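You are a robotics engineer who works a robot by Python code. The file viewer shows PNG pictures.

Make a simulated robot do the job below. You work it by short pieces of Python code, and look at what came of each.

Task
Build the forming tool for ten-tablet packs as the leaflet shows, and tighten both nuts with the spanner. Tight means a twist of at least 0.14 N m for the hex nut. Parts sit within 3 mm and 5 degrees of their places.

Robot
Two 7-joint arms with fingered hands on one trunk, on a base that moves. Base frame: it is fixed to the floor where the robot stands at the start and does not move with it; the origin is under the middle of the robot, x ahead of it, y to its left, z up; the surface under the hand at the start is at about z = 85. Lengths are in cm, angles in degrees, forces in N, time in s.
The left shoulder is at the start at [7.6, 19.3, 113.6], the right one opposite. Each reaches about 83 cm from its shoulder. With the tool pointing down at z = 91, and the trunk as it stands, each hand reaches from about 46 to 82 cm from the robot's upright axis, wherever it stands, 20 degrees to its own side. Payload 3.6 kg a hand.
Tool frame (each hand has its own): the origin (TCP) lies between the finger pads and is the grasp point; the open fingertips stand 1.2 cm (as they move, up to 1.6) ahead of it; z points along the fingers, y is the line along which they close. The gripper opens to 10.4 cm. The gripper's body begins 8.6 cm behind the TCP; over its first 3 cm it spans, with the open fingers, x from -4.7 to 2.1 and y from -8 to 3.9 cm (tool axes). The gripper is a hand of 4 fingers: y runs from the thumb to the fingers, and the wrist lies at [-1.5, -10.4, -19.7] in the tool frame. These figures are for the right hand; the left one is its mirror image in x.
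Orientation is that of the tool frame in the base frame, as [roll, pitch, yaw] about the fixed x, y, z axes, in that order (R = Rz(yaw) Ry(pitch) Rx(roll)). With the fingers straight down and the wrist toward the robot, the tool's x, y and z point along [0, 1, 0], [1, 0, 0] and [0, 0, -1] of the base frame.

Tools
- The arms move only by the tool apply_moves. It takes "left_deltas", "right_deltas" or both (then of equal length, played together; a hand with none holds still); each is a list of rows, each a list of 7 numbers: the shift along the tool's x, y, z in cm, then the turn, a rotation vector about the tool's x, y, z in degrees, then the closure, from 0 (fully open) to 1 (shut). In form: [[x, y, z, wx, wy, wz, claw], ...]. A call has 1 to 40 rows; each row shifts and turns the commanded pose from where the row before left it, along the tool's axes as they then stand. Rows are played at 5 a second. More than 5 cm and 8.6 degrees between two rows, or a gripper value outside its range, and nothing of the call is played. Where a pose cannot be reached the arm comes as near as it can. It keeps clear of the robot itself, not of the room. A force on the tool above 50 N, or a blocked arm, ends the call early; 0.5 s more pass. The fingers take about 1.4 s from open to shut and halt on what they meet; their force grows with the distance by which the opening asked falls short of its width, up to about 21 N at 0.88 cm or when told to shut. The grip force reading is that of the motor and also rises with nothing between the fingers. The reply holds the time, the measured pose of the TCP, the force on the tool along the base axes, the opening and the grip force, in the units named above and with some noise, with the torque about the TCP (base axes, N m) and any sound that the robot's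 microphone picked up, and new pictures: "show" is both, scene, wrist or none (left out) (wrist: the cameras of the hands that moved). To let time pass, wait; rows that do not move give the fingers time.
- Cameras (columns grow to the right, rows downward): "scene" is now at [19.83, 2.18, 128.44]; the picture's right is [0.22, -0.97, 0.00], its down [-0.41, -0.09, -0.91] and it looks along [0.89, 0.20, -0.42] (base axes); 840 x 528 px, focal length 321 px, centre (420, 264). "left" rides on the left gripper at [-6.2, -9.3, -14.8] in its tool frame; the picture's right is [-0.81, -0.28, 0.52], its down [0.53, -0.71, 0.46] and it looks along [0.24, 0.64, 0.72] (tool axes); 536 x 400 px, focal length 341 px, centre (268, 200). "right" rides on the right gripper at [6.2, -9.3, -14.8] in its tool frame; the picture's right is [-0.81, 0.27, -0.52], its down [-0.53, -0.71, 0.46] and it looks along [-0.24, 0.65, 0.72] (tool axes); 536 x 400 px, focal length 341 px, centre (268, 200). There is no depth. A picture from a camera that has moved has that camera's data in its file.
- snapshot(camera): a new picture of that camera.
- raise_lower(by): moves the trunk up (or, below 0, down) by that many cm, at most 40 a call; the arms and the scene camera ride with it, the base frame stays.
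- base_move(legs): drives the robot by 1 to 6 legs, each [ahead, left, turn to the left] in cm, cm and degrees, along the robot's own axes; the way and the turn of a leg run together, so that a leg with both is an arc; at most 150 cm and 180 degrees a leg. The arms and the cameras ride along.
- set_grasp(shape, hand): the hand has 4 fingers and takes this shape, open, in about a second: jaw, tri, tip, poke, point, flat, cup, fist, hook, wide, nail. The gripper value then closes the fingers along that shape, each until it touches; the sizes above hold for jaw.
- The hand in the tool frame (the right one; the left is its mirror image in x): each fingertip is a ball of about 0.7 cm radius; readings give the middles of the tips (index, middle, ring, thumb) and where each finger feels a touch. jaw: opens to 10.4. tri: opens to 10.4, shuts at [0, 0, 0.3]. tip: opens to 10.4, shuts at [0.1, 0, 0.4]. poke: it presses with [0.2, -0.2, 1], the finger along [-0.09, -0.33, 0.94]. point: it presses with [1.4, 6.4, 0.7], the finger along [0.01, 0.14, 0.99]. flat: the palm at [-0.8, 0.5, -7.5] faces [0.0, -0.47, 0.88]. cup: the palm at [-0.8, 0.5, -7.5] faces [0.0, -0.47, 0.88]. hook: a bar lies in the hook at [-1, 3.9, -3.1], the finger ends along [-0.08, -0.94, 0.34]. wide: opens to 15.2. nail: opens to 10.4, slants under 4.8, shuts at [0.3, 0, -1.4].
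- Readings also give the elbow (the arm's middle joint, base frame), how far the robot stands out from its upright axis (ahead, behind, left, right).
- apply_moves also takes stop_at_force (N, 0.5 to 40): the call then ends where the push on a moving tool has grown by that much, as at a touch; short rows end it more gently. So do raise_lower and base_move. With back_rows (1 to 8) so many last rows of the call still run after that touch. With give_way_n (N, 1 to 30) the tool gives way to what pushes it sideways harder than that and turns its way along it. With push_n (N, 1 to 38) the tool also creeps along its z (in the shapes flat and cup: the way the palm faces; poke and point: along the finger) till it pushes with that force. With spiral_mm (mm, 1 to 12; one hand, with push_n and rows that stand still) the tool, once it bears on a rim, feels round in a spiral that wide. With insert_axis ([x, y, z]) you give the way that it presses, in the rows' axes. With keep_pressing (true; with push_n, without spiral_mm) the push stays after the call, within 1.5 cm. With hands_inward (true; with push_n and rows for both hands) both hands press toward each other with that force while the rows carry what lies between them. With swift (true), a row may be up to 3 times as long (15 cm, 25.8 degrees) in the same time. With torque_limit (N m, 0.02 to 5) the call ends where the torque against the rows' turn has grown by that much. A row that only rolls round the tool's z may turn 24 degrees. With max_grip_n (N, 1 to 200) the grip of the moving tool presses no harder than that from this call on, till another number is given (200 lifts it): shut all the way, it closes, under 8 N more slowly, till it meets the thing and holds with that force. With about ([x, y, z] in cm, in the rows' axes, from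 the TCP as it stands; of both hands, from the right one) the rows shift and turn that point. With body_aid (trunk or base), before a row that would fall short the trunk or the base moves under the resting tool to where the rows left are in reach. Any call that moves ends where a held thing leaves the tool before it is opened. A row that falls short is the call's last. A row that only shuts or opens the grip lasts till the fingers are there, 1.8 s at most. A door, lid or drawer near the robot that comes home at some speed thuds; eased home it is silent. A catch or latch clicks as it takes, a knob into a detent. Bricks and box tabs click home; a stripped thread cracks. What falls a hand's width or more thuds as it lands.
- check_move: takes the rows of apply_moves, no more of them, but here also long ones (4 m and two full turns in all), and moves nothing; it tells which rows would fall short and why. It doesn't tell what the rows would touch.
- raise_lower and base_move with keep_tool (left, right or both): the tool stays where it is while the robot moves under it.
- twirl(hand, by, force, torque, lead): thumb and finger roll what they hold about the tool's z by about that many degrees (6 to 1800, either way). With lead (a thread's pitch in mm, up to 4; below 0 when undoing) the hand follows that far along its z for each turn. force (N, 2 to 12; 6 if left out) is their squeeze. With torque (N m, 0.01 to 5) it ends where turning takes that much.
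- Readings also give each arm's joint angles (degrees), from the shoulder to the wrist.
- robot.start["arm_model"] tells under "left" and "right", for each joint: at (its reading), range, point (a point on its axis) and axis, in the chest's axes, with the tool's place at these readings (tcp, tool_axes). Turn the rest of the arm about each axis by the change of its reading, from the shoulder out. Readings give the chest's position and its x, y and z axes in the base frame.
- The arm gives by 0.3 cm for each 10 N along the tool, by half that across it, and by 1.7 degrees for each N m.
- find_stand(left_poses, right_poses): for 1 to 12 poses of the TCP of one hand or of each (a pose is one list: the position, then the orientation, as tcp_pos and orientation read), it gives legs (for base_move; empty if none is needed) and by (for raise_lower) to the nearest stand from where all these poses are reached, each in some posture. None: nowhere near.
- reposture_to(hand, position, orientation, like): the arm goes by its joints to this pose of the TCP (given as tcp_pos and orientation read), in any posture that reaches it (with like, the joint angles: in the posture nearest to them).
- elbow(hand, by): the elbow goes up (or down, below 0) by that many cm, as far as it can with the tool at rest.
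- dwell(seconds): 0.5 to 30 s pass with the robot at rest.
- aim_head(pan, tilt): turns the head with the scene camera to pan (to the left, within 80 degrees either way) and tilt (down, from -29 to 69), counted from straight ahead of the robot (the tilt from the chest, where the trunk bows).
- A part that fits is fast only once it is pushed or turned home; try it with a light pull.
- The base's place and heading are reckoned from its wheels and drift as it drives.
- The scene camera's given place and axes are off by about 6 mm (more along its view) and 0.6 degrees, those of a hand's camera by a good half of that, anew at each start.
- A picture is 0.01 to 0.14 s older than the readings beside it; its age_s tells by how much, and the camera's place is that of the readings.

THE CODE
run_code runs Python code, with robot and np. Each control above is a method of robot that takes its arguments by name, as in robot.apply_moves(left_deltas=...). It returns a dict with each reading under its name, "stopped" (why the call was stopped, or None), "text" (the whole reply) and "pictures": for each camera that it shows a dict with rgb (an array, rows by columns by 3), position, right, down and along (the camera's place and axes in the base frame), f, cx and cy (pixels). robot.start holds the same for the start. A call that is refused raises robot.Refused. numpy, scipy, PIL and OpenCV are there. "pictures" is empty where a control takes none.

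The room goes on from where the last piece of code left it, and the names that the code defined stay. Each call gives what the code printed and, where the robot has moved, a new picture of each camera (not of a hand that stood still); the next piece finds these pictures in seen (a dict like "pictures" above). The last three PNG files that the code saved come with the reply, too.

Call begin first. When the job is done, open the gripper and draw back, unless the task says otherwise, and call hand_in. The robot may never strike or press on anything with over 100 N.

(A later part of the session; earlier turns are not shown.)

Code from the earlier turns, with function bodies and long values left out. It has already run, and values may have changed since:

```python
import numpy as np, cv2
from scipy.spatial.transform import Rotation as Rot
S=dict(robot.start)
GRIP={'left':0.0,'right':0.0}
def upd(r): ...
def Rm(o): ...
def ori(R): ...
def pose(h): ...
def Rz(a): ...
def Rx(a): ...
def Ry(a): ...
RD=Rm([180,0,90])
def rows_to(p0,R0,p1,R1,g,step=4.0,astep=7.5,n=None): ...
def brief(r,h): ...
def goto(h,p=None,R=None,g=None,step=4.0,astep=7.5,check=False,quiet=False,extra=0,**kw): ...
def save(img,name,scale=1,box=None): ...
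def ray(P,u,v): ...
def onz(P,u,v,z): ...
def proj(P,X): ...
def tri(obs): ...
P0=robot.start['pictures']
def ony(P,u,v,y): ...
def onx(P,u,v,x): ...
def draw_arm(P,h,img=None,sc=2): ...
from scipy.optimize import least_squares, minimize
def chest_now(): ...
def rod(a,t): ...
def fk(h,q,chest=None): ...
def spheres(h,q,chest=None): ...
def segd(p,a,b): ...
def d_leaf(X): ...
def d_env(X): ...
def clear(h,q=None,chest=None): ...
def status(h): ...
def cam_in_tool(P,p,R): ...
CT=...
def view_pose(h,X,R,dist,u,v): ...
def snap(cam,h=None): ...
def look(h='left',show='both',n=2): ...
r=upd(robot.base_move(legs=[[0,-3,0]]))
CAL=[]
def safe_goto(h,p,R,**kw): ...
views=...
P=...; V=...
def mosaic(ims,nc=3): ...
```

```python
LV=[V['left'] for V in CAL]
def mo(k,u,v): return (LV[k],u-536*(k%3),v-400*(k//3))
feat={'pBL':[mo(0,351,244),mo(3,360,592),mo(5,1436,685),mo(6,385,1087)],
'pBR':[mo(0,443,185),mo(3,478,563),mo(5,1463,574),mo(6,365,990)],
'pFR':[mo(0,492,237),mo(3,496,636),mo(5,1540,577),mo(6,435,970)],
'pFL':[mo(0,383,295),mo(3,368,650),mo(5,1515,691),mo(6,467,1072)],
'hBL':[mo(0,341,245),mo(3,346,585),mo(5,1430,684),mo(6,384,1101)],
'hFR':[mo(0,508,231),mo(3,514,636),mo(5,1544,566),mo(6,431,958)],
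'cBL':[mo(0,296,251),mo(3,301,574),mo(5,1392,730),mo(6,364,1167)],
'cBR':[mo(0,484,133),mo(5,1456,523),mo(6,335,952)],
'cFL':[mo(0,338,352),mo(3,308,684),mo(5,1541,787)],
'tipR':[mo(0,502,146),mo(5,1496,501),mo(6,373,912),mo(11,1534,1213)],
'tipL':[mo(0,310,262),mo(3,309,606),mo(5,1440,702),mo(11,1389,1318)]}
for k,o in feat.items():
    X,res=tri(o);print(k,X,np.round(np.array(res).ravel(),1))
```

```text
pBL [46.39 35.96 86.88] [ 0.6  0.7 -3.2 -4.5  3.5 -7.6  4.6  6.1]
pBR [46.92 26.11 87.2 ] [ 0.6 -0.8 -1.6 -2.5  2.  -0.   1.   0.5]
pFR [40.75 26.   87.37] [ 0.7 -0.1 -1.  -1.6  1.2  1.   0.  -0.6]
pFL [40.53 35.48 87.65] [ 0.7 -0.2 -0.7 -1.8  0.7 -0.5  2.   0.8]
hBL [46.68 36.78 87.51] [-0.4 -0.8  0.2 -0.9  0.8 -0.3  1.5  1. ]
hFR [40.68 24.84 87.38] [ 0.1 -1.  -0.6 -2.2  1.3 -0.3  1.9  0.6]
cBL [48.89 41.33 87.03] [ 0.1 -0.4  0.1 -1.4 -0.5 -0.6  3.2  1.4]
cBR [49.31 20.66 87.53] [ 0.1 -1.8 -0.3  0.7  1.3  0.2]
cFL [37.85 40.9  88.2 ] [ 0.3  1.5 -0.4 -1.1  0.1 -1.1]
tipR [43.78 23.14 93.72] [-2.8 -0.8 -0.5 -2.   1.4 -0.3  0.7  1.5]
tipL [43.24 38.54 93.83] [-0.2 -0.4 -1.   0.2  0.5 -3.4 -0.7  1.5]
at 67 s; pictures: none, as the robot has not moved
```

```python
from scipy.ndimage import map_coordinates, gaussian_filter
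CORR={'left':np.zeros(6),'right':np.zeros(6),'scene':np.zeros(6)}
FSC={'left':1.0,'right':1.0,'scene':1.0}
def cam(P,c=None,fs=None):
    n=P.get('cam')
    if c is None: c=CORR[n]
    if fs is None: fs=FSC[n]
    Rc=np.array([P['right'],P['down'],P['along']]).T
    U,_,Vt=np.linalg.svd(Rc);Rc=U@Vt
    t=np.array(P['position'])+Rc@c[:3];Rc=Rc@Rot.from_rotvec(c[3:],degrees=True).as_matrix()
    Q=dict(P);Q.update(position=t,right=Rc[:,0],down=Rc[:,1],along=Rc[:,2],f=P['f']*fs,cx=P['cx']-0.5,cy=P['cy']-0.5);return Q
def seg(a,b,n=12,m=0.08):
    a=np.array(a,float);b=np.array(b,float);t=np.linspace(m,1-m,n)[:,None];d=(b-a)/np.linalg.norm(b-a)
    return np.hstack([a+(b-a)*t,np.tile(d,(n,1))])
def circ(c,r,n=16,a0=0,a1=360):
    t=np.radians(np.linspace(a0,a1,n,endpoint=False));z=np.zeros(n)
    return np.stack([c[0]+r*np.cos(t),c[1]+r*np.sin(t),c[2]+z,-np.sin(t),np.cos(t),z],1)
def rect(a,b,z,n=12,m=0.08):
    C=[(a,b,z),(-a,b,z),(-a,-b,z),(a,-b,z)]
    return np.vstack([seg(C[i],C[(i+1)%4],n,m) for i in range(4)])
def cylsil(c,r,z0,z1,o,n=6):
    d=np.array([o[0]-c[0],o[1]-c[1]]);D=np.linalg.norm(d);a=np.arctan2(d[1],d[0]);b=np.arccos(min(1,r/D))
    return np.vstack([seg([c[0]+r*np.cos(a+s*b),c[1]+r*np.sin(a+s*b),z0],[c[0]+r*np.cos(a+s*b),c[1]+r*np.sin(a+s*b),z1],n,0.1) for s in(-1,1)])
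def xf(M,p,R): return np.hstack([M[:,:3]@R.T+p,M[:,3:]@R.T])
HANDPOLY=np.array([[0,150],[70,135],[150,108],[195,118],[205,140],[240,148],[270,185],[262,205],[240,222],[262,298],[315,345],[336,385],[336,400],[0,400]])
def handmask(P,poly=None):
    H,W=P['rgb'].shape[:2];m=np.zeros((H,W),np.uint8)
    if poly is not None: cv2.fillPoly(m,[np.array(poly,np.int32)],1)
    elif P['cam']=='left': cv2.fillPoly(m,[HANDPOLY.astype(np.int32)],1)
    elif P['cam']=='right': cv2.fillPoly(m,[(HANDPOLY*[-1,1]+[536,0]).astype(np.int32)],1)
    return m
def find_edges(Q,M,rng=3,thr=4,mask=None):
    if '_g' not in Q: Q['_g']=gaussian_filter(Q['rgb'].astype(float),(0.6,0.6,0))
    g=Q['_g'];H,W=g.shape[:2]
    uv=proj(Q,M[:,:3]);t=proj(Q,M[:,:3]+0.01*M[:,3:])-uv;t/=np.linalg.norm(t,axis=1)[:,None]+1e-12;n=np.stack([-t[:,1],t[:,0]],1)
    s=np.arange(-rng-0.5,rng+0.51,0.25)
    prof=0
    for k in(-0.7,0,0.7):
        pts=uv[:,None,:]+n[:,None,:]*s[None,:,None]+k*t[:,None,:]
        prof=prof+np.stack([map_coordinates(g[...,c],[pts[...,1],pts[...,0]],order=1,mode='nearest') for c in range(3)],-1)/3
    gr=np.linalg.norm(prof[:,4:]-prof[:,:-4],axis=2)/np.sqrt(3);sc=s[2:-2]
    gr=gaussian_filter(gr,(0,1.2))
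    w=gr*np.exp(-0.5*(sc/(rng*0.9))**2);i=w.argmax(1);N=np.arange(len(i))
    for _ in range(6):
        ii=np.clip(i,1,len(sc)-2);i=np.where(gr[N,ii+1]>gr[N,ii],ii+1,np.where(gr[N,ii-1]>gr[N,ii],ii-1,ii))
    ok=(i>0)&(i<len(sc)-1);i=np.clip(i,1,len(sc)-2)
    a,b,c=gr[N,i-1],gr[N,i],gr[N,i+1];off=sc[i]+0.25*np.clip(0.5*(a-c)/(a-2*b+c-1e-9),-1,1)
    ok&=(b>thr)&(uv[:,0]>3)&(uv[:,0]<W-4)&(uv[:,1]>3)&(uv[:,1]<H-4)&((M[:,:3]-Q['position'])@Q['along']>1)
    if mask is not None:
        ok&=mask[np.clip(uv[:,1].astype(int),0,H-1),np.clip(uv[:,0].astype(int),0,W-1)]==0
    return uv+n*off[:,None],n,ok
def overlay(Q,M,sc=3,box=None,pad=25,col=(255,255,0),tg=None):
    uv=proj(Q,M[:,:3]);H,W=Q['rgb'].shape[:2]
    if box is None: box=(int(max(0,uv[:,0].min()-pad)),int(max(0,uv[:,1].min()-pad)),int(min(W,uv[:,0].max()+pad)),int(min(H,uv[:,1].max()+pad)))
    im=cv2.resize(np.ascontiguousarray(Q['rgb'][box[1]:box[3],box[0]:box[2]]),None,fx=sc,fy=sc,interpolation=cv2.INTER_CUBIC)
    for u in uv:
        q=((u-box[:2])+0.5)*sc-0.5
        if np.all(np.abs(q)<1e4): cv2.circle(im,(int(round(q[0])),int(round(q[1]))),1,col,-1)
    return im
def fit(model,x0,views,free=None,rngs=(5,3,2,1.5),thr=4,masks=None,prior=None,verbose=True):
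    # model(x,k,Q)->(Q',M) ; views list of pics
    x=np.array(x0,float);free=np.arange(len(x)) if free is None else np.array(free)
    masks=masks or [handmask(P) for P in views]
    for P in views:
        if '_g' not in P: P['_g']=gaussian_filter(P['rgb'].astype(float),(0.6,0.6,0))
    for rng in rngs:
        T=[]
        for k,P in enumerate(views):
            Q,M=model(x,k,P);T.append(find_edges(Q,M,rng,thr,masks[k]))
        def res(y,split=False):
            z=x.copy();z[free]=y;o=[]
            for k,P in enumerate(views):
                Q,M=model(z,k,P);tg,n,ok=T[k];o.append(((proj(Q,M[ok,:3])-tg[ok])*n[ok]).sum(1))
            if split: return o
            if prior is not None:o.append(prior(z))
            return np.concatenate(o)
        s=least_squares(res,x[free],loss='soft_l1' if rng>2 else 'cauchy',f_scale=0.5 if rng>2 else 0.35,diff_step=None,x_scale=1.0);x[free]=s.x
    o=res(s.x,True)
    if verbose:
        print('n',[len(a) for a in o],'med',np.round([np.median(np.abs(a)) if len(a) else -1 for a in o],2))
    try: fit.sd=np.sqrt(np.diag(np.linalg.inv(s.jac.T@s.jac)))*0.4
    except: fit.sd=None
    return x
def base_local(d):
    a,b,pa,pb,dx,dy,dr=d
    return np.vstack([rect(a,b,0,16),rect(pa,pb,0,14),circ([dx,dy,0],dr),circ([-dx,-dy,0],dr)])
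def m_cal(x,k,P):
    return cam(P,x[11:17],x[17]),xf(base_local(x[4:11]),x[:3],Rz(x[3]))
x0=[43.6,30.9,87.5,0,5.55,10.3,3.0,4.75,2.95,5.97,0.55,0,0,0,0,0,0,1]
x=fit(m_cal,x0,LV,free=range(17),rngs=(5,4,3,2,2,1.5));print(x,fit.sd)
save(mosaic([overlay(*m_cal(x,k,LV[k]),sc=2) for k in range(12)],4),'a.png')
```

```text
n [134, 79, 75, 121, 133, 143, 141, 100, 147, 83, 150, 148] med [0.23 0.23 0.4  0.24 0.13 0.52 0.23 0.8  0.3  0.23 0.11 0.23]
[43.66 30.76 88.08  1.55  5.17  9.95  2.93  4.63  3.09  5.67  0.62  0.24 -0.14  0.39  0.32 -0.16 -0.01  1.  ] [0.   0.01 0.01 0.04 0.   0.01 0.   0.   0.01 0.01 0.   0.02 0.01 0.02 0.02 0.03 0.03]
at 67 s; pictures: none, as the robot has not moved
```

View /workdir/runs/start0/a.png

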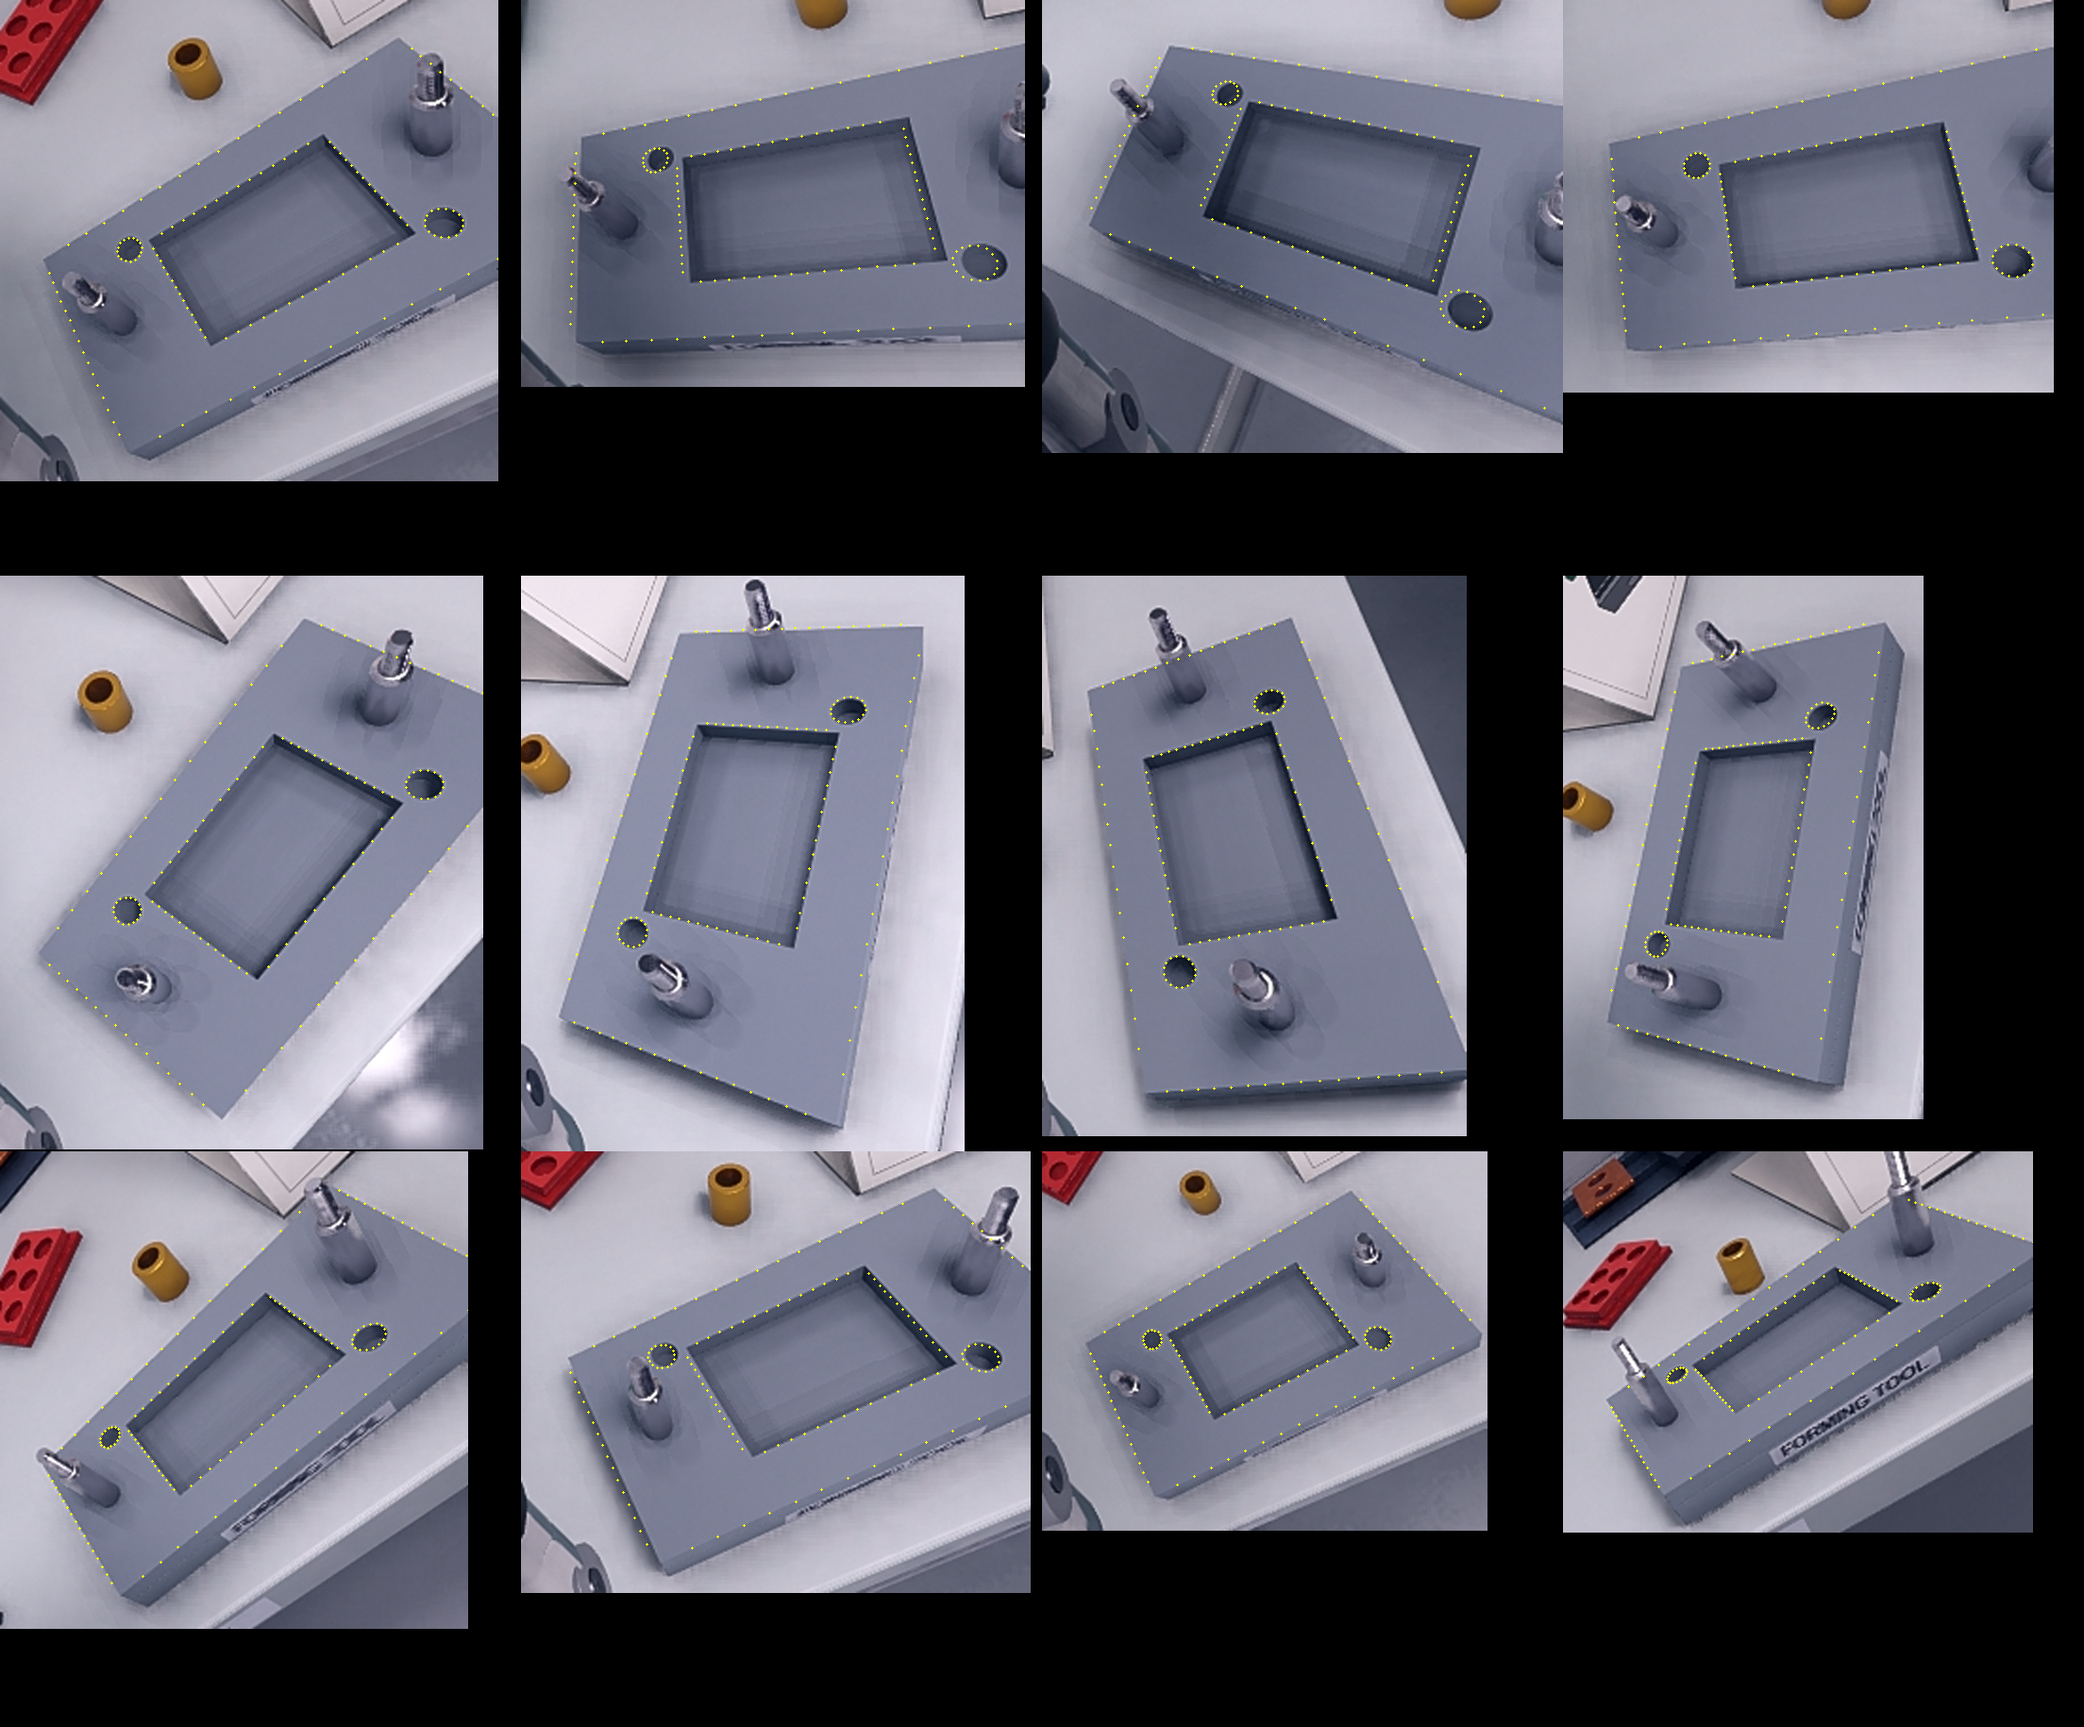

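```python
xc=x.copy()
def camw(Q,d,c=np.array([43.6,30.8,88.])):
    R=Rot.from_rotvec(d[3:],degrees=True).as_matrix();Q=dict(Q)
    Q['position']=R@(Q['position']-c)+c+d[:3]
    for k in('right','down','along'):Q[k]=R@Q[k]
    return Q
D=np.zeros((12,6));dims=xc[4:11].copy()
for it in range(2):
    for k in range(12):
        m=lambda d,_,P:(camw(cam(P,xc[11:17]),d),xf(base_local(dims),xc[:3],Rz(xc[3])))
        D[k]=fit(m,D[k],[LV[k]],rngs=(6,4,2,1.5) if it==0 else (2,1.5),prior=lambda d:d*[1,1,1,.5,.5,.5],verbose=False)
    m=lambda d,k,P:(camw(cam(P,xc[11:17]),D[k]),xf(base_local(d),xc[:3],Rz(xc[3])))
    dims=fit(m,dims,LV,rngs=(2,1.5));print(dims)
for k in range(12):
    P=LV[k];Sx=P['S'];Q=camw(cam(P,xc[11:17]),D[k]);
    p=np.array(Sx['left_tcp_pos']);R=Rm(Sx['left_orientation'])
    t,Rc=cam_in_tool(Q,p,R)
    pf,Rf,_,_=fk('left',Sx['left_joint angles'],(np.array(Sx['chest position']),np.array(Sx['chest axes']).T))
    tf,Rcf=cam_in_tool(Q,pf,Rf)
    print(k,D[k],'| tcp',t,'| fk',tf,Sx['chest position'],Sx['robot x, y, heading'])
```

```text
n [134, 132, 129, 122, 132, 142, 140, 150, 147, 141, 150, 147] med [0.04 0.08 0.06 0.09 0.06 0.07 0.07 0.08 0.04 0.03 0.04 0.06]
[5.17 9.95 2.93 4.63 3.08 5.67 0.63]
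n [134, 132, 129, 123, 132, 142, 140, 150, 147, 141, 150, 147] med [0.04 0.09 0.06 0.1  0.06 0.07 0.06 0.07 0.04 0.03 0.04 0.07]
[5.17 9.95 2.93 4.63 3.08 5.67 0.63]
0 [-0.01  0.02 -0.03 -0.25  0.54 -0.04] | tcp [ -6.21  -8.81 -14.59] | fk [ -6.18  -8.72 -14.62] [-0.6, -2.96, 115.65] [-6.27, -3.12, 0.1]
1 [-0.05  0.28  0.08 -0.3   0.3   0.01] | tcp [ -6.24  -8.74 -14.52] | fk [ -6.21  -8.8  -14.52] [-0.6, -2.96, 115.65] [-6.27, -3.12, 0.1]
2 [-0.02  0.21  0.13 -0.44  0.   -0.15] | tcp [ -5.99  -8.79 -14.59] | fk [ -6.13  -8.73 -14.58] [-0.6, -2.96, 115.65] [-6.27, -3.12, 0.1]
3 [ 0.02 -0.01 -0.03 -0.44  0.28  0.02] | tcp [ -6.25  -8.67 -14.61] | fk [ -6.17  -8.69 -14.55] [-0.6, -2.96, 115.65] [-6.27, -3.12, 0.1]
4 [-0.01  0.03  0.06 -0.37  0.49 -0.07] | tcp [ -6.25  -8.87 -14.41] | fk [ -6.16  -8.79 -14.51] [-0.6, -2.96, 115.65] [-6.27, -3.12, 0.1]
5 [ 0.   -0.02  0.12  0.11  0.61 -0.1 ] | tcp [ -6.26  -8.64 -14.74] | fk [ -6.25  -8.69 -14.59] [-0.6, -2.96, 115.65] [-6.27, -3.12, 0.1]
6 [-0.02  0.02  0.02  0.42  0.42 -0.15] | tcp [ -6.39  -8.66 -14.64] | fk [ -6.29  -8.73 -14.61] [-0.6, -2.96, 115.65] [-6.27, -3.12, 0.1]
7 [ 0.04 -0.02  0.14  0.04  0.52  0.  ] | tcp [ -6.17  -8.7  -14.67] | fk [ -6.2   -8.73 -14.57] [-0.6, -2.96, 115.65] [-6.27, -3.12, 0.1]
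8 [ 0.01  0.02  0.06 -0.3   0.49  0.08] | tcp [ -6.07  -8.71 -14.78] | fk [ -6.15  -8.74 -14.75] [-0.51, -2.97, 115.48] [-6.27, -3.12, 0.1]
9 [-0.05  0.19  0.08 -0.34  0.39 -0.22] | tcp [ -6.2   -8.84 -14.6 ] | fk [ -6.18  -8.81 -14.67] [-0.52, -2.97, 115.48] [-6.27, -3.12, 0.1]
10 [ 0.02  0.01  0.   -0.45  0.42 -0.13] | tcp [ -6.02  -8.79 -14.51] | fk [ -6.05  -8.77 -14.6 ] [-0.52, -2.97, 115.48] [-6.27, -3.12, 0.1]
11 [-0.06 -0.   -0.03 -0.21  0.6  -0.1 ] | tcp [ -6.37  -8.82 -14.68] | fk [ -6.37  -8.65 -14.74] [-0.61, -2.9, 115.43] [-6.27, -3.12, 0.1]
at 67 s; pictures: none, as the robot has not moved
```

```python
for it in range(3):
    for k in range(12):
        m=lambda d,_,P:(camw(cam(P,xc[11:17]),d),xf(base_local(dims),xc[:3],Rz(xc[3])))
        D[k]=fit(m,D[k],[LV[k]],rngs=(1.5,),verbose=False)
    m=lambda d,k,P:(camw(cam(P,xc[11:17]),D[k]),xf(base_local(d),xc[:3],Rz(xc[3])))
    dims=fit(m,dims,LV,rngs=(1.5,))
print(np.round(dims,3))
def RofQ(Q): return np.array([Q['right'],Q['down'],Q['along']]).T
OBJ=[]
for k in range(12):
    Q=camw(cam(LV[k],xc[11:17]),D[k]);Rb=Rz(xc[3])
    Rc=RofQ(Q);OBJ.append((Rc.T@(xc[:3]-Q['position']),Rc.T@Rb))   # base in camera
def src(P,kind,h='left'):
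    Sx=P['S']
    if kind=='cam': Q=cam(P,np.zeros(6));return Q['position'],RofQ(Q)
    if kind=='tcp': p=np.array(Sx[h+'_tcp_pos']);R=Rm(Sx[h+'_orientation'])
    else: p,R,_,_=fk(h,Sx[h+'_joint angles'],(np.array(Sx['chest position']),np.array(Sx['chest axes']).T))
    t=np.array([-6.2 if h=='left' else 6.2,-9.3,-14.8]);U,_,Vt=np.linalg.svd(CT[h][1])
    return p+R@t,R@U@Vt
HE={}
for kind in['cam','tcp','fk']:
    def res(y):
        o=[]
        for k in range(12):
            t,Rc=src(LV[k],kind);t=t+Rc@y[:3];Rc=Rc@Rot.from_rotvec(y[3:6],degrees=True).as_matrix()
            pb=t+Rc@OBJ[k][0]*y[10];Rb=Rc@OBJ[k][1]
            o.append(np.r_[(pb-y[6:9])/0.05,Rot.from_matrix(Rb@Rz(y[9]).T).as_rotvec(degrees=True)/0.12])
        return np.concatenate(o)
    s=least_squares(lambda y:np.r_[res(y),y[:3]/0.3],np.r_[np.zeros(6),xc[:4],1]);HE[kind]=s.x
    r=res(s.x).reshape(12,6)*[.05,.05,.05,.12,.12,.12]
    print(kind,np.round(s.x,3),'rms',np.round(np.sqrt((r**2).mean(0)),3),'sd',np.round(np.sqrt(np.diag(np.linalg.inv(s.jac.T@s.jac))),3))
    print(r.T)
```

```text
n [134, 132, 129, 123, 132, 142, 140, 150, 147, 141, 150, 147] med [0.04 0.09 0.06 0.09 0.06 0.07 0.06 0.07 0.04 0.03 0.04 0.07]
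n [134, 132, 129, 123, 132, 142, 140, 150, 147, 141, 150, 147] med [0.04 0.09 0.06 0.09 0.06 0.07 0.07 0.07 0.04 0.03 0.04 0.07]
n [134, 132, 129, 123, 132, 142, 140, 150, 147, 141, 150, 147] med [0.04 0.09 0.06 0.1  0.06 0.07 0.06 0.07 0.04 0.03 0.04 0.07]
[5.17 9.95 2.94 4.63 3.08 5.67 0.63]
cam [-0.18 -0.29  0.45  0.27  0.47  0.2  43.74 30.7  88.09  1.23  1.  ] rms [0.04 0.07 0.06 0.09 0.07 0.05] sd [0.06 0.05 0.1  0.08 0.07 0.1  0.03 0.03 0.08 0.14 0.  ]
[[ 0.02  0.03 -0.03 -0.02  0.04  0.01  0.   -0.06 -0.    0.05 -0.09  0.04]
 [ 0.07 -0.13 -0.03  0.14  0.02  0.04 -0.04  0.01 -0.01 -0.08  0.01 -0.01]
 [ 0.09 -0.01 -0.06  0.08 -0.01 -0.05  0.05 -0.1  -0.03 -0.02  0.    0.06]
 [-0.05 -0.1  -0.02 -0.06  0.11 -0.06 -0.16  0.1  -0.01  0.02  0.19 -0.01]
 [-0.07 -0.03  0.05 -0.02  0.07 -0.07 -0.01  0.09  0.05 -0.04  0.04 -0.16]
 [-0.05 -0.09  0.07 -0.01  0.06 -0.01  0.05  0.02 -0.05  0.02  0.04 -0.04]]
tcp [-0.12 -0.31  0.56  0.19  0.39  0.18 43.82 30.75 87.96  1.32  1.  ] rms [0.07 0.04 0.07 0.1  0.07 0.08] sd [0.06 0.05 0.1  0.08 0.07 0.1  0.03 0.03 0.08 0.14 0.  ]
[[-0.02 -0.06  0.06 -0.12  0.08 -0.04  0.06 -0.08  0.    0.09 -0.06  0.09]
 [ 0.    0.04 -0.03  0.04  0.07  0.03 -0.03 -0.04 -0.06 -0.01 -0.03  0.04]
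 [ 0.    0.09 -0.    0.01  0.11 -0.1   0.01 -0.05 -0.14  0.02  0.03  0.02]
 [-0.03 -0.08 -0.03 -0.04  0.13 -0.09 -0.21  0.04  0.03 -0.08  0.2  -0.04]
 [ 0.11 -0.04  0.04 -0.1   0.05 -0.09 -0.02  0.03 -0.07 -0.08  0.13 -0.03]
 [-0.05 -0.05  0.06 -0.   -0.16  0.04  0.06 -0.04  0.03  0.14  0.05 -0.08]]
fk [-0.09 -0.32  0.5   0.11  0.33  0.04 43.75 30.74 87.99  1.47  1.  ] rms [0.04 0.03 0.06 0.07 0.05 0.04] sd [0.06 0.05 0.1  0.08 0.07 0.1  0.03 0.03 0.08 0.14 0.  ]
[[-0.04  0.03 -0.04 -0.02  0.   -0.03 -0.   -0.03  0.02  0.04  0.08 -0.01]
 [ 0.    0.04 -0.03 -0.03 -0.01  0.03 -0.02 -0.02  0.   -0.   -0.02  0.05]
 [-0.01  0.09  0.    0.07  0.06  0.03  0.    0.04 -0.13 -0.07 -0.02 -0.06]
 [-0.01 -0.04 -0.06 -0.01  0.05 -0.06 -0.07  0.02 -0.01  0.05  0.16 -0.13]
 [ 0.03 -0.    0.08 -0.08  0.04 -0.01  0.01  0.02  0.01  0.02 -0.06 -0.07]
 [ 0.01 -0.01  0.02 -0.03  0.03 -0.05 -0.01 -0.02  0.01  0.03  0.08 -0.07]]
at 67 s; pictures: none, as the robot has not moved
```

```python
def orth(R):
    U,_,Vt=np.linalg.svd(R);return U@Vt
MOUNT={}
y=HE['fk'];R0=orth(CT['left'][1]);MOUNT['left']=(np.array([-6.2,-9.3,-14.8])+R0@y[:3],R0@Rot.from_rotvec(y[3:6],degrees=True).as_matrix())
MOUNT['right']=(np.array([6.2,-9.3,-14.8]),orth(CT['right'][1]))
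print(MOUNT['left'])
def fkp(h,Sx=None):
    Sx=Sx or S
    p,R,_,_=fk(h,Sx[h+'_joint angles'],(np.array(Sx['chest position']),orth(np.array(Sx['chest axes']).T)));return p,orth(R)
cam0=cam
def mkcam(P,t,Rc):
    Q=dict(P);Q.update(position=t,right=Rc[:,0],down=Rc[:,1],along=Rc[:,2]);Q['cx']=P['rgb'].shape[1]/2-0.5;Q['cy']=P['rgb'].shape[0]/2-0.5;return Q
def cam(P):
    n=P['cam']
    if n=='scene': return cam0(P)
    if '_T' not in P: P['_T']=fkp(n,P['S'])
    p,R=P['_T'];t,Rc=MOUNT[n];return mkcam(P,p+R@t,R@Rc)
def camtool(P): return mkcam(P,*MOUNT[P['cam']])
BP=np.array([43.75,30.74,87.99,1.47]);BD=dims*y[10];print(y[10],BD)
# cameras expressed in the tool-base frame
def cam_obj(k):
    t,R=OBJ[k];return mkcam(LV[k],-R.T@t*y[10],R.T)
QB=[cam_obj(k) for k in range(12)]
def m_post(x,k,P):
    Q=QB[k];o=Q['position'];py,r,zs,rs,zt,py2,r2=x
    return Q,np.vstack([cylsil([0,py],r,0.3,zs-0.2,o,8),cylsil([0,-py2],r2,0.3,zs-0.2,o,8),cylsil([0,py],rs,zs+0.5,zt-0.1,o,6),cylsil([0,-py2],rs,zs+0.5,zt-0.1,o,6),circ([0,py,zt],rs*0.92,10),circ([0,-py2,zt],rs*0.92,10),circ([0,py,zs],r*0.97,12),circ([0,-py2,zs],r2*0.97,12)])
xp=fit(m_post,[7.45,0.7,3.4,0.4,5.6,7.45,0.7],LV,rngs=(4,3,2,1.5,1.5));print(np.round(xp,3))
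ims=[]
for k in [0,5,6,7,8,11]:
    Q,M=m_post(xp,k,LV[k]);M=np.vstack([M,rect(BD[2],BD[3],-0.9),rect(BD[0],BD[1],-2.5)])
    ims.append(overlay(Q,M,sc=2.5,pad=5))
save(mosaic(ims,3),'a.png')
```

```text
(array([ -6.17,  -8.73, -14.63]), array([[-0.81,  0.53,  0.24],
       [-0.28, -0.71,  0.64],
       [ 0.51,  0.46,  0.73]]))
1.0039806278542358 [5.19 9.99 2.95 4.65 3.1  5.69 0.63]
n [62, 38, 43, 35, 63, 79, 78, 74, 76, 75, 65, 89] med [0.21 0.37 0.23 0.27 0.38 0.27 0.25 0.23 0.3  0.21 0.33 0.21]
[7.59 0.7  3.7  0.39 5.64 7.59 0.69]
at 67 s; pictures: a.png
```

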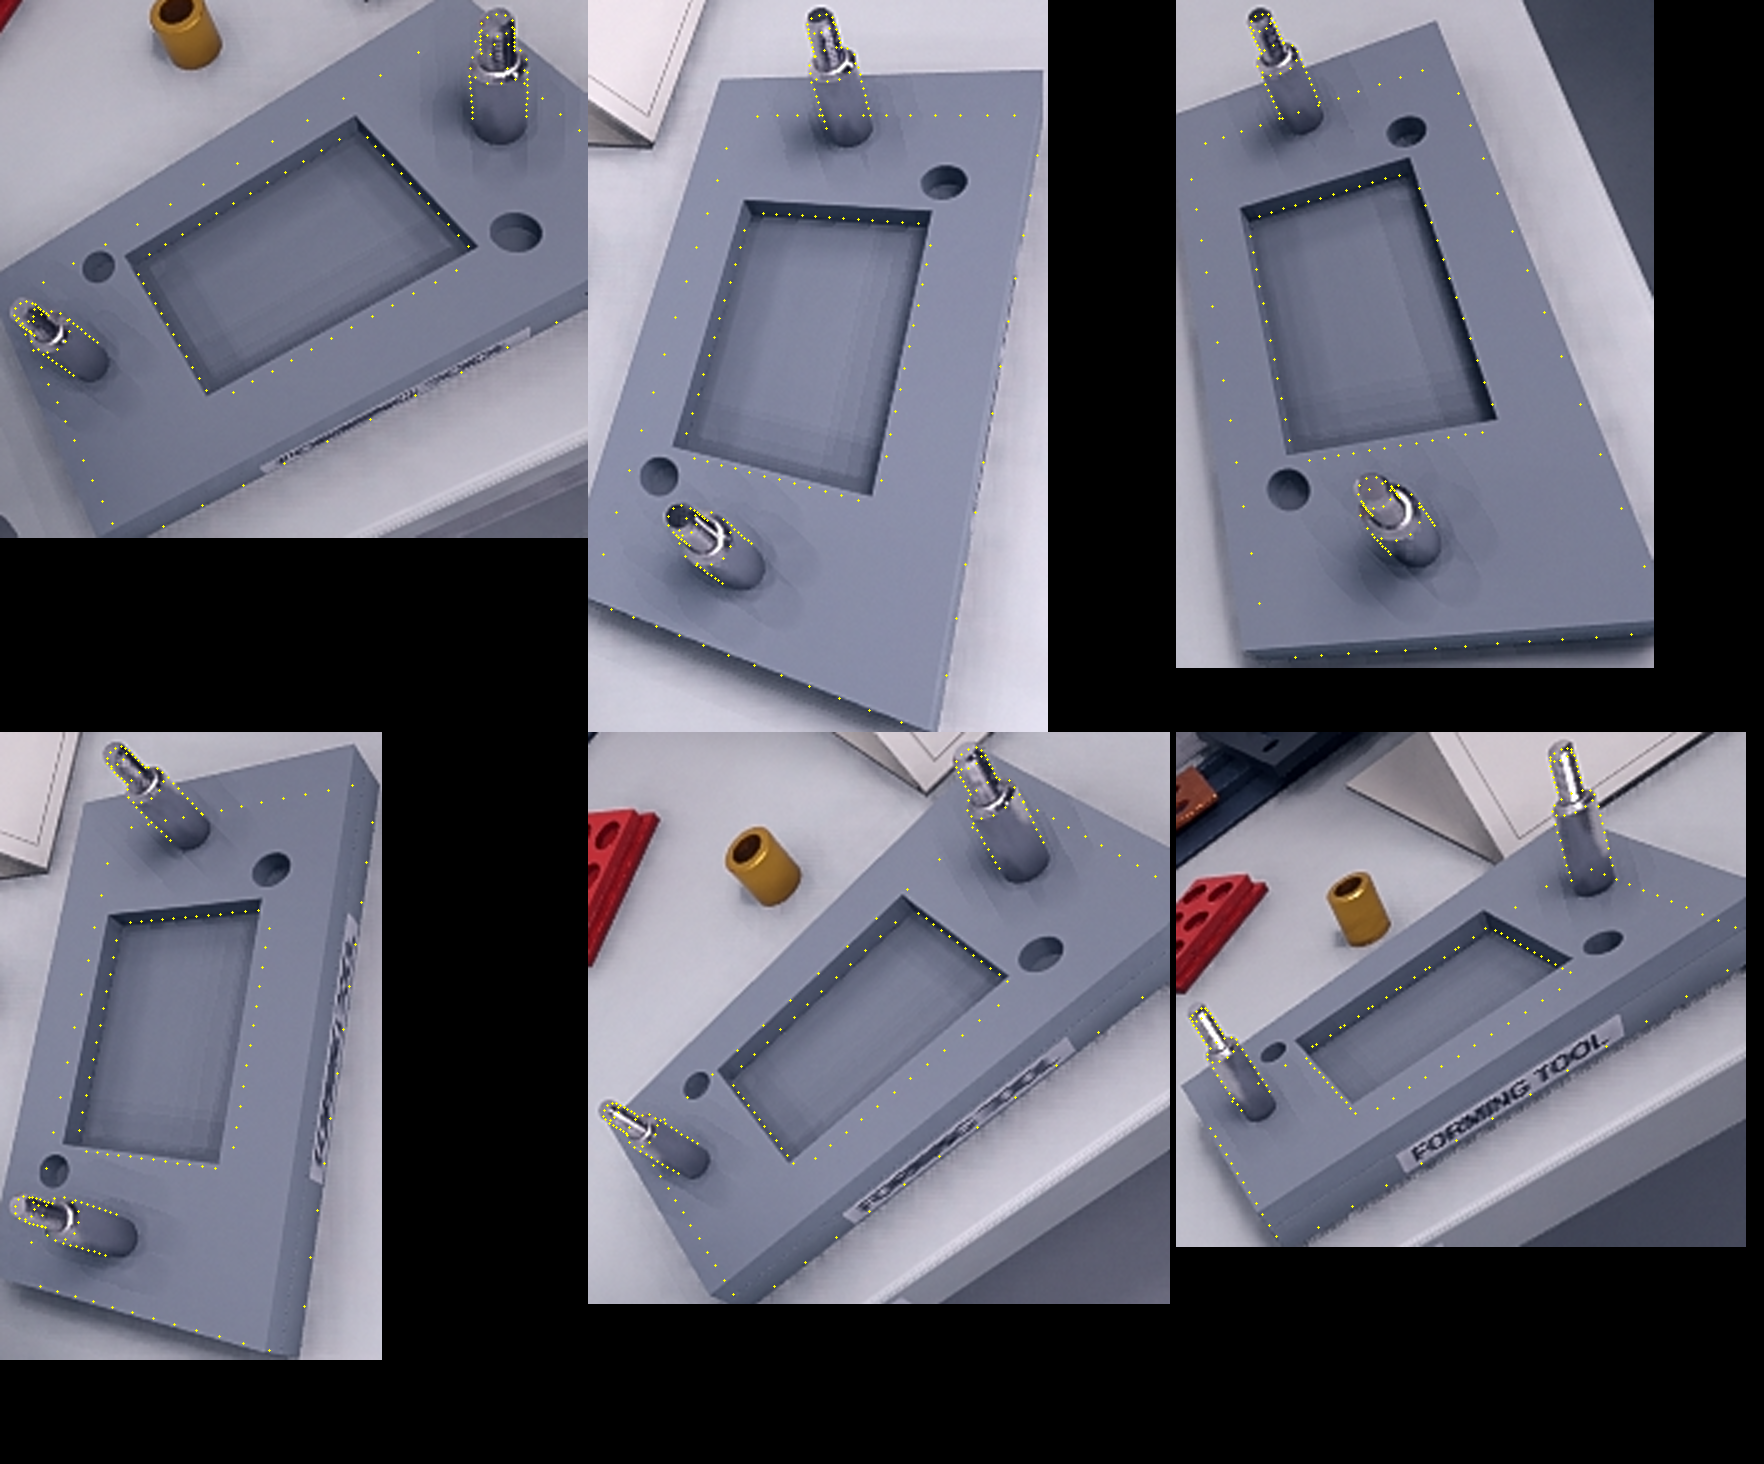

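View /workdir/runs/start0/a.png

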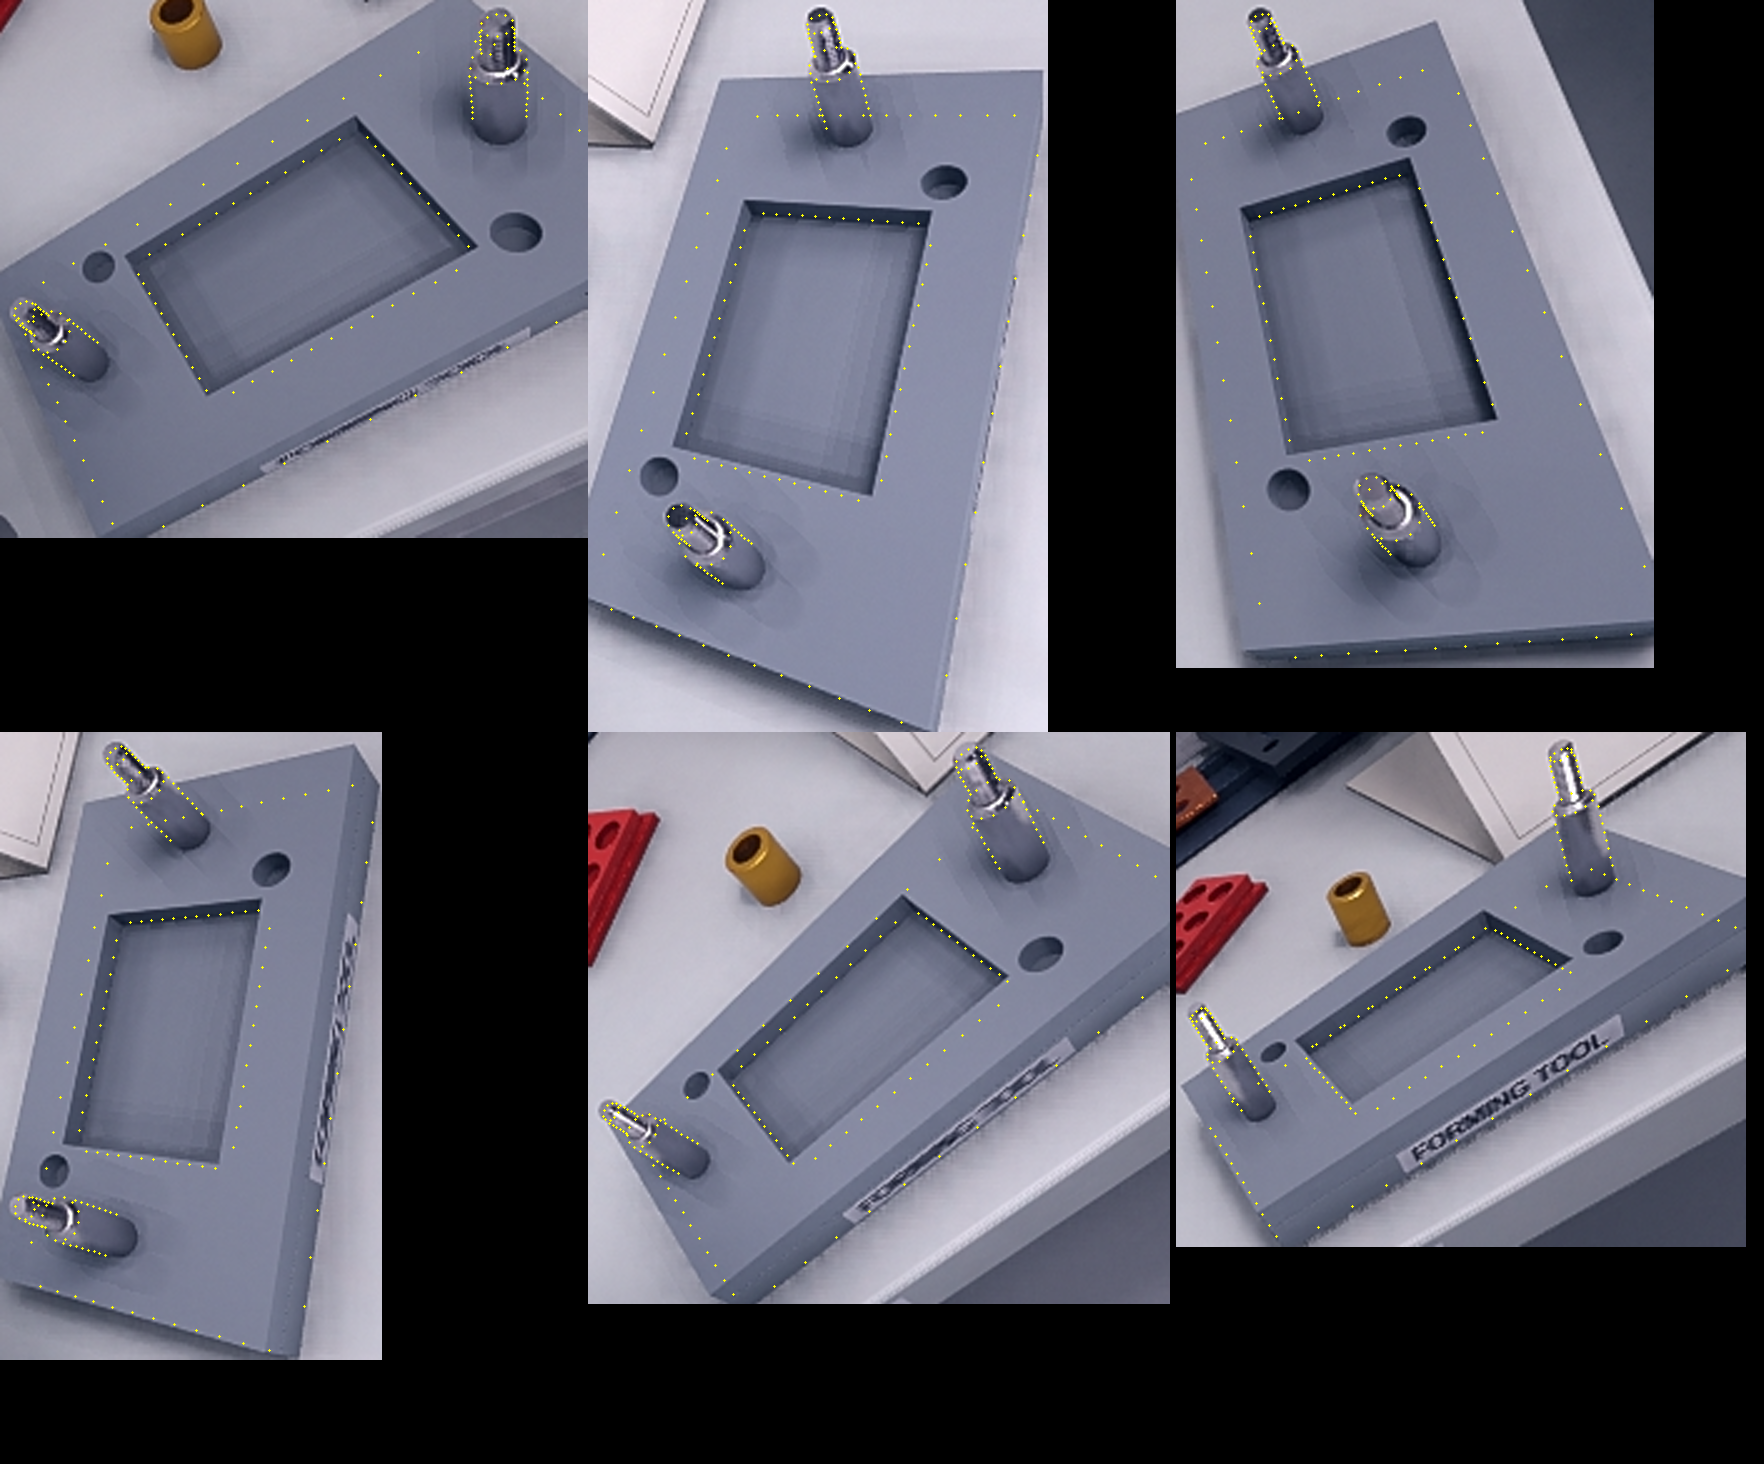

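```python
BD=np.array([5.2,10.0,2.95,4.65,3.1,5.7,0.63])
def boxvis(a,b,z,o,inner=False,n=12):
    C=[(a,b,z),(-a,b,z),(-a,-b,z),(a,-b,z)];N=[(0,1),(-1,0),(0,-1),(1,0)];L=[]
    for i in range(4):
        s=(np.array(o[:2])-np.array(C[i][:2]))@np.array(N[i])
        if (s<-3) if inner else (s>3): L.append(seg(C[i],C[(i+1)%4],n,0.15))
    return np.vstack(L) if L else np.zeros((0,6))
m=lambda x,k,P:(QB[k],np.vstack([boxvis(2.95,4.65,x[0],QB[k]['position'],True),boxvis(5.2,10,x[1],QB[k]['position'])]))
for z0 in[(-0.9,-2.6),(-1.1,-3.0)]: print(fit(m,z0,LV,rngs=(2,1.5)))
QW=[camw(Q,np.zeros(6)) for Q in QB]
for Q in QW:
    Q['position']=Rz(BP[3])@Q['position']+BP[:3]
    for k in('right','down','along'):Q[k]=Rz(BP[3])@Q[k]
def mw(k,u,v): return (QW[k],u-536*(k%3),v-400*(k//3))
print('sleeve top',tri([mw(0,372,141),mw(2,1560,125),mw(3,426,480),mw(6,286,1032),mw(11,1450,1269)]))
print('green hole near',tri([mw(2,1367,94),mw(3,223,511),mw(5,1266,784),mw(11,1315,1348)]))
print('green hole far',tri([mw(1,788,73),mw(8,1296,908),mw(11,1304,1309)]))
print('nut',tri([mw(8,1353,1046),mw(11,1336,1421),mw(3,232,631)]))
def sleeve_local(x,o):
    cx,cy,z0,z1,ro,ri=x
    a=np.degrees(np.arctan2(o[1]-cy,o[0]-cx))
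    return np.vstack([cylsil([cx,cy],ro,z0+.1,z1-.1,o,6),circ([cx,cy,z1],ri,14),circ([cx,cy,z1],ro-0.04,8,a+110,a+260),circ([cx,cy,z0],ro-0.04,8,a-65,a+75)])
o=tri([mw(0,372,141),mw(2,1560,125),mw(3,426,480),mw(6,286,1032),mw(11,1450,1269)])[0]
m=lambda x,k,P:(QW[k],sleeve_local(x,QW[k]['position']))
xs=fit(m,[o[0],o[1],85.2,o[2],1.15,0.78],LV,rngs=(4,3,2,1.5));print('sleeve',xs)
save(mosaic([overlay(*m(xs,k,LV[k]),sc=5,pad=12) for k in range(12)],6),'a.png')
save(mosaic([cv2.resize(LV[2]['rgb'][0:130,260:536],None,fx=4,fy=4,interpolation=cv2.INTER_CUBIC),cv2.resize(LV[3]['rgb'][0:140,180:456],None,fx=4,fy=4,interpolation=cv2.INTER_CUBIC)],1),'b.png')
```

```text
n [35, 28, 11, 12, 13, 17, 32, 32, 29, 35, 24, 30] med [0.29 0.42 0.19 0.04 0.16 0.38 0.27 0.22 0.12 0.35 0.96 0.11]
[-1.21 -2.56]
n [33, 27, 11, 12, 13, 18, 33, 36, 36, 33, 24, 23] med [0.24 0.34 0.17 0.05 0.16 0.41 0.31 0.19 0.12 0.34 0.78 0.11]
[-1.21 -2.73]
sleeve top (array([55.22, 28.57, 87.91]), [array([0.2, 0.3]), array([-0.14,  2.39]), array([0.15, 0.22]), array([-1.64,  0.18]), array([-0.54, -0.54])])
green hole near (array([57.73, 49.32, 88.7 ]), [array([0.44, 0.28]), array([ 0.09, -0.36]), array([0.88, 0.12]), array([-0.81, -0.17])])
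green hole far (array([73.13, 49.68, 88.3 ]), [array([0.85, 1.21]), array([-1.98, -0.84]), array([0.76, 0.45])])
nut (array([44.41, 50.02, 85.73]), [array([ 0.4 , -0.52]), array([0.36, 0.14]), array([-1.  ,  0.17])])
n [42, 42, 42, 42, 42, 42, 42, 42, 42, 42, 42, 41] med [0.1  0.07 0.13 0.15 0.08 0.07 0.07 0.12 0.11 0.08 0.08 0.19]
sleeve [55.21 28.69 85.   88.02  1.13  0.71]
at 67 s; pictures: a.png, b.png
```

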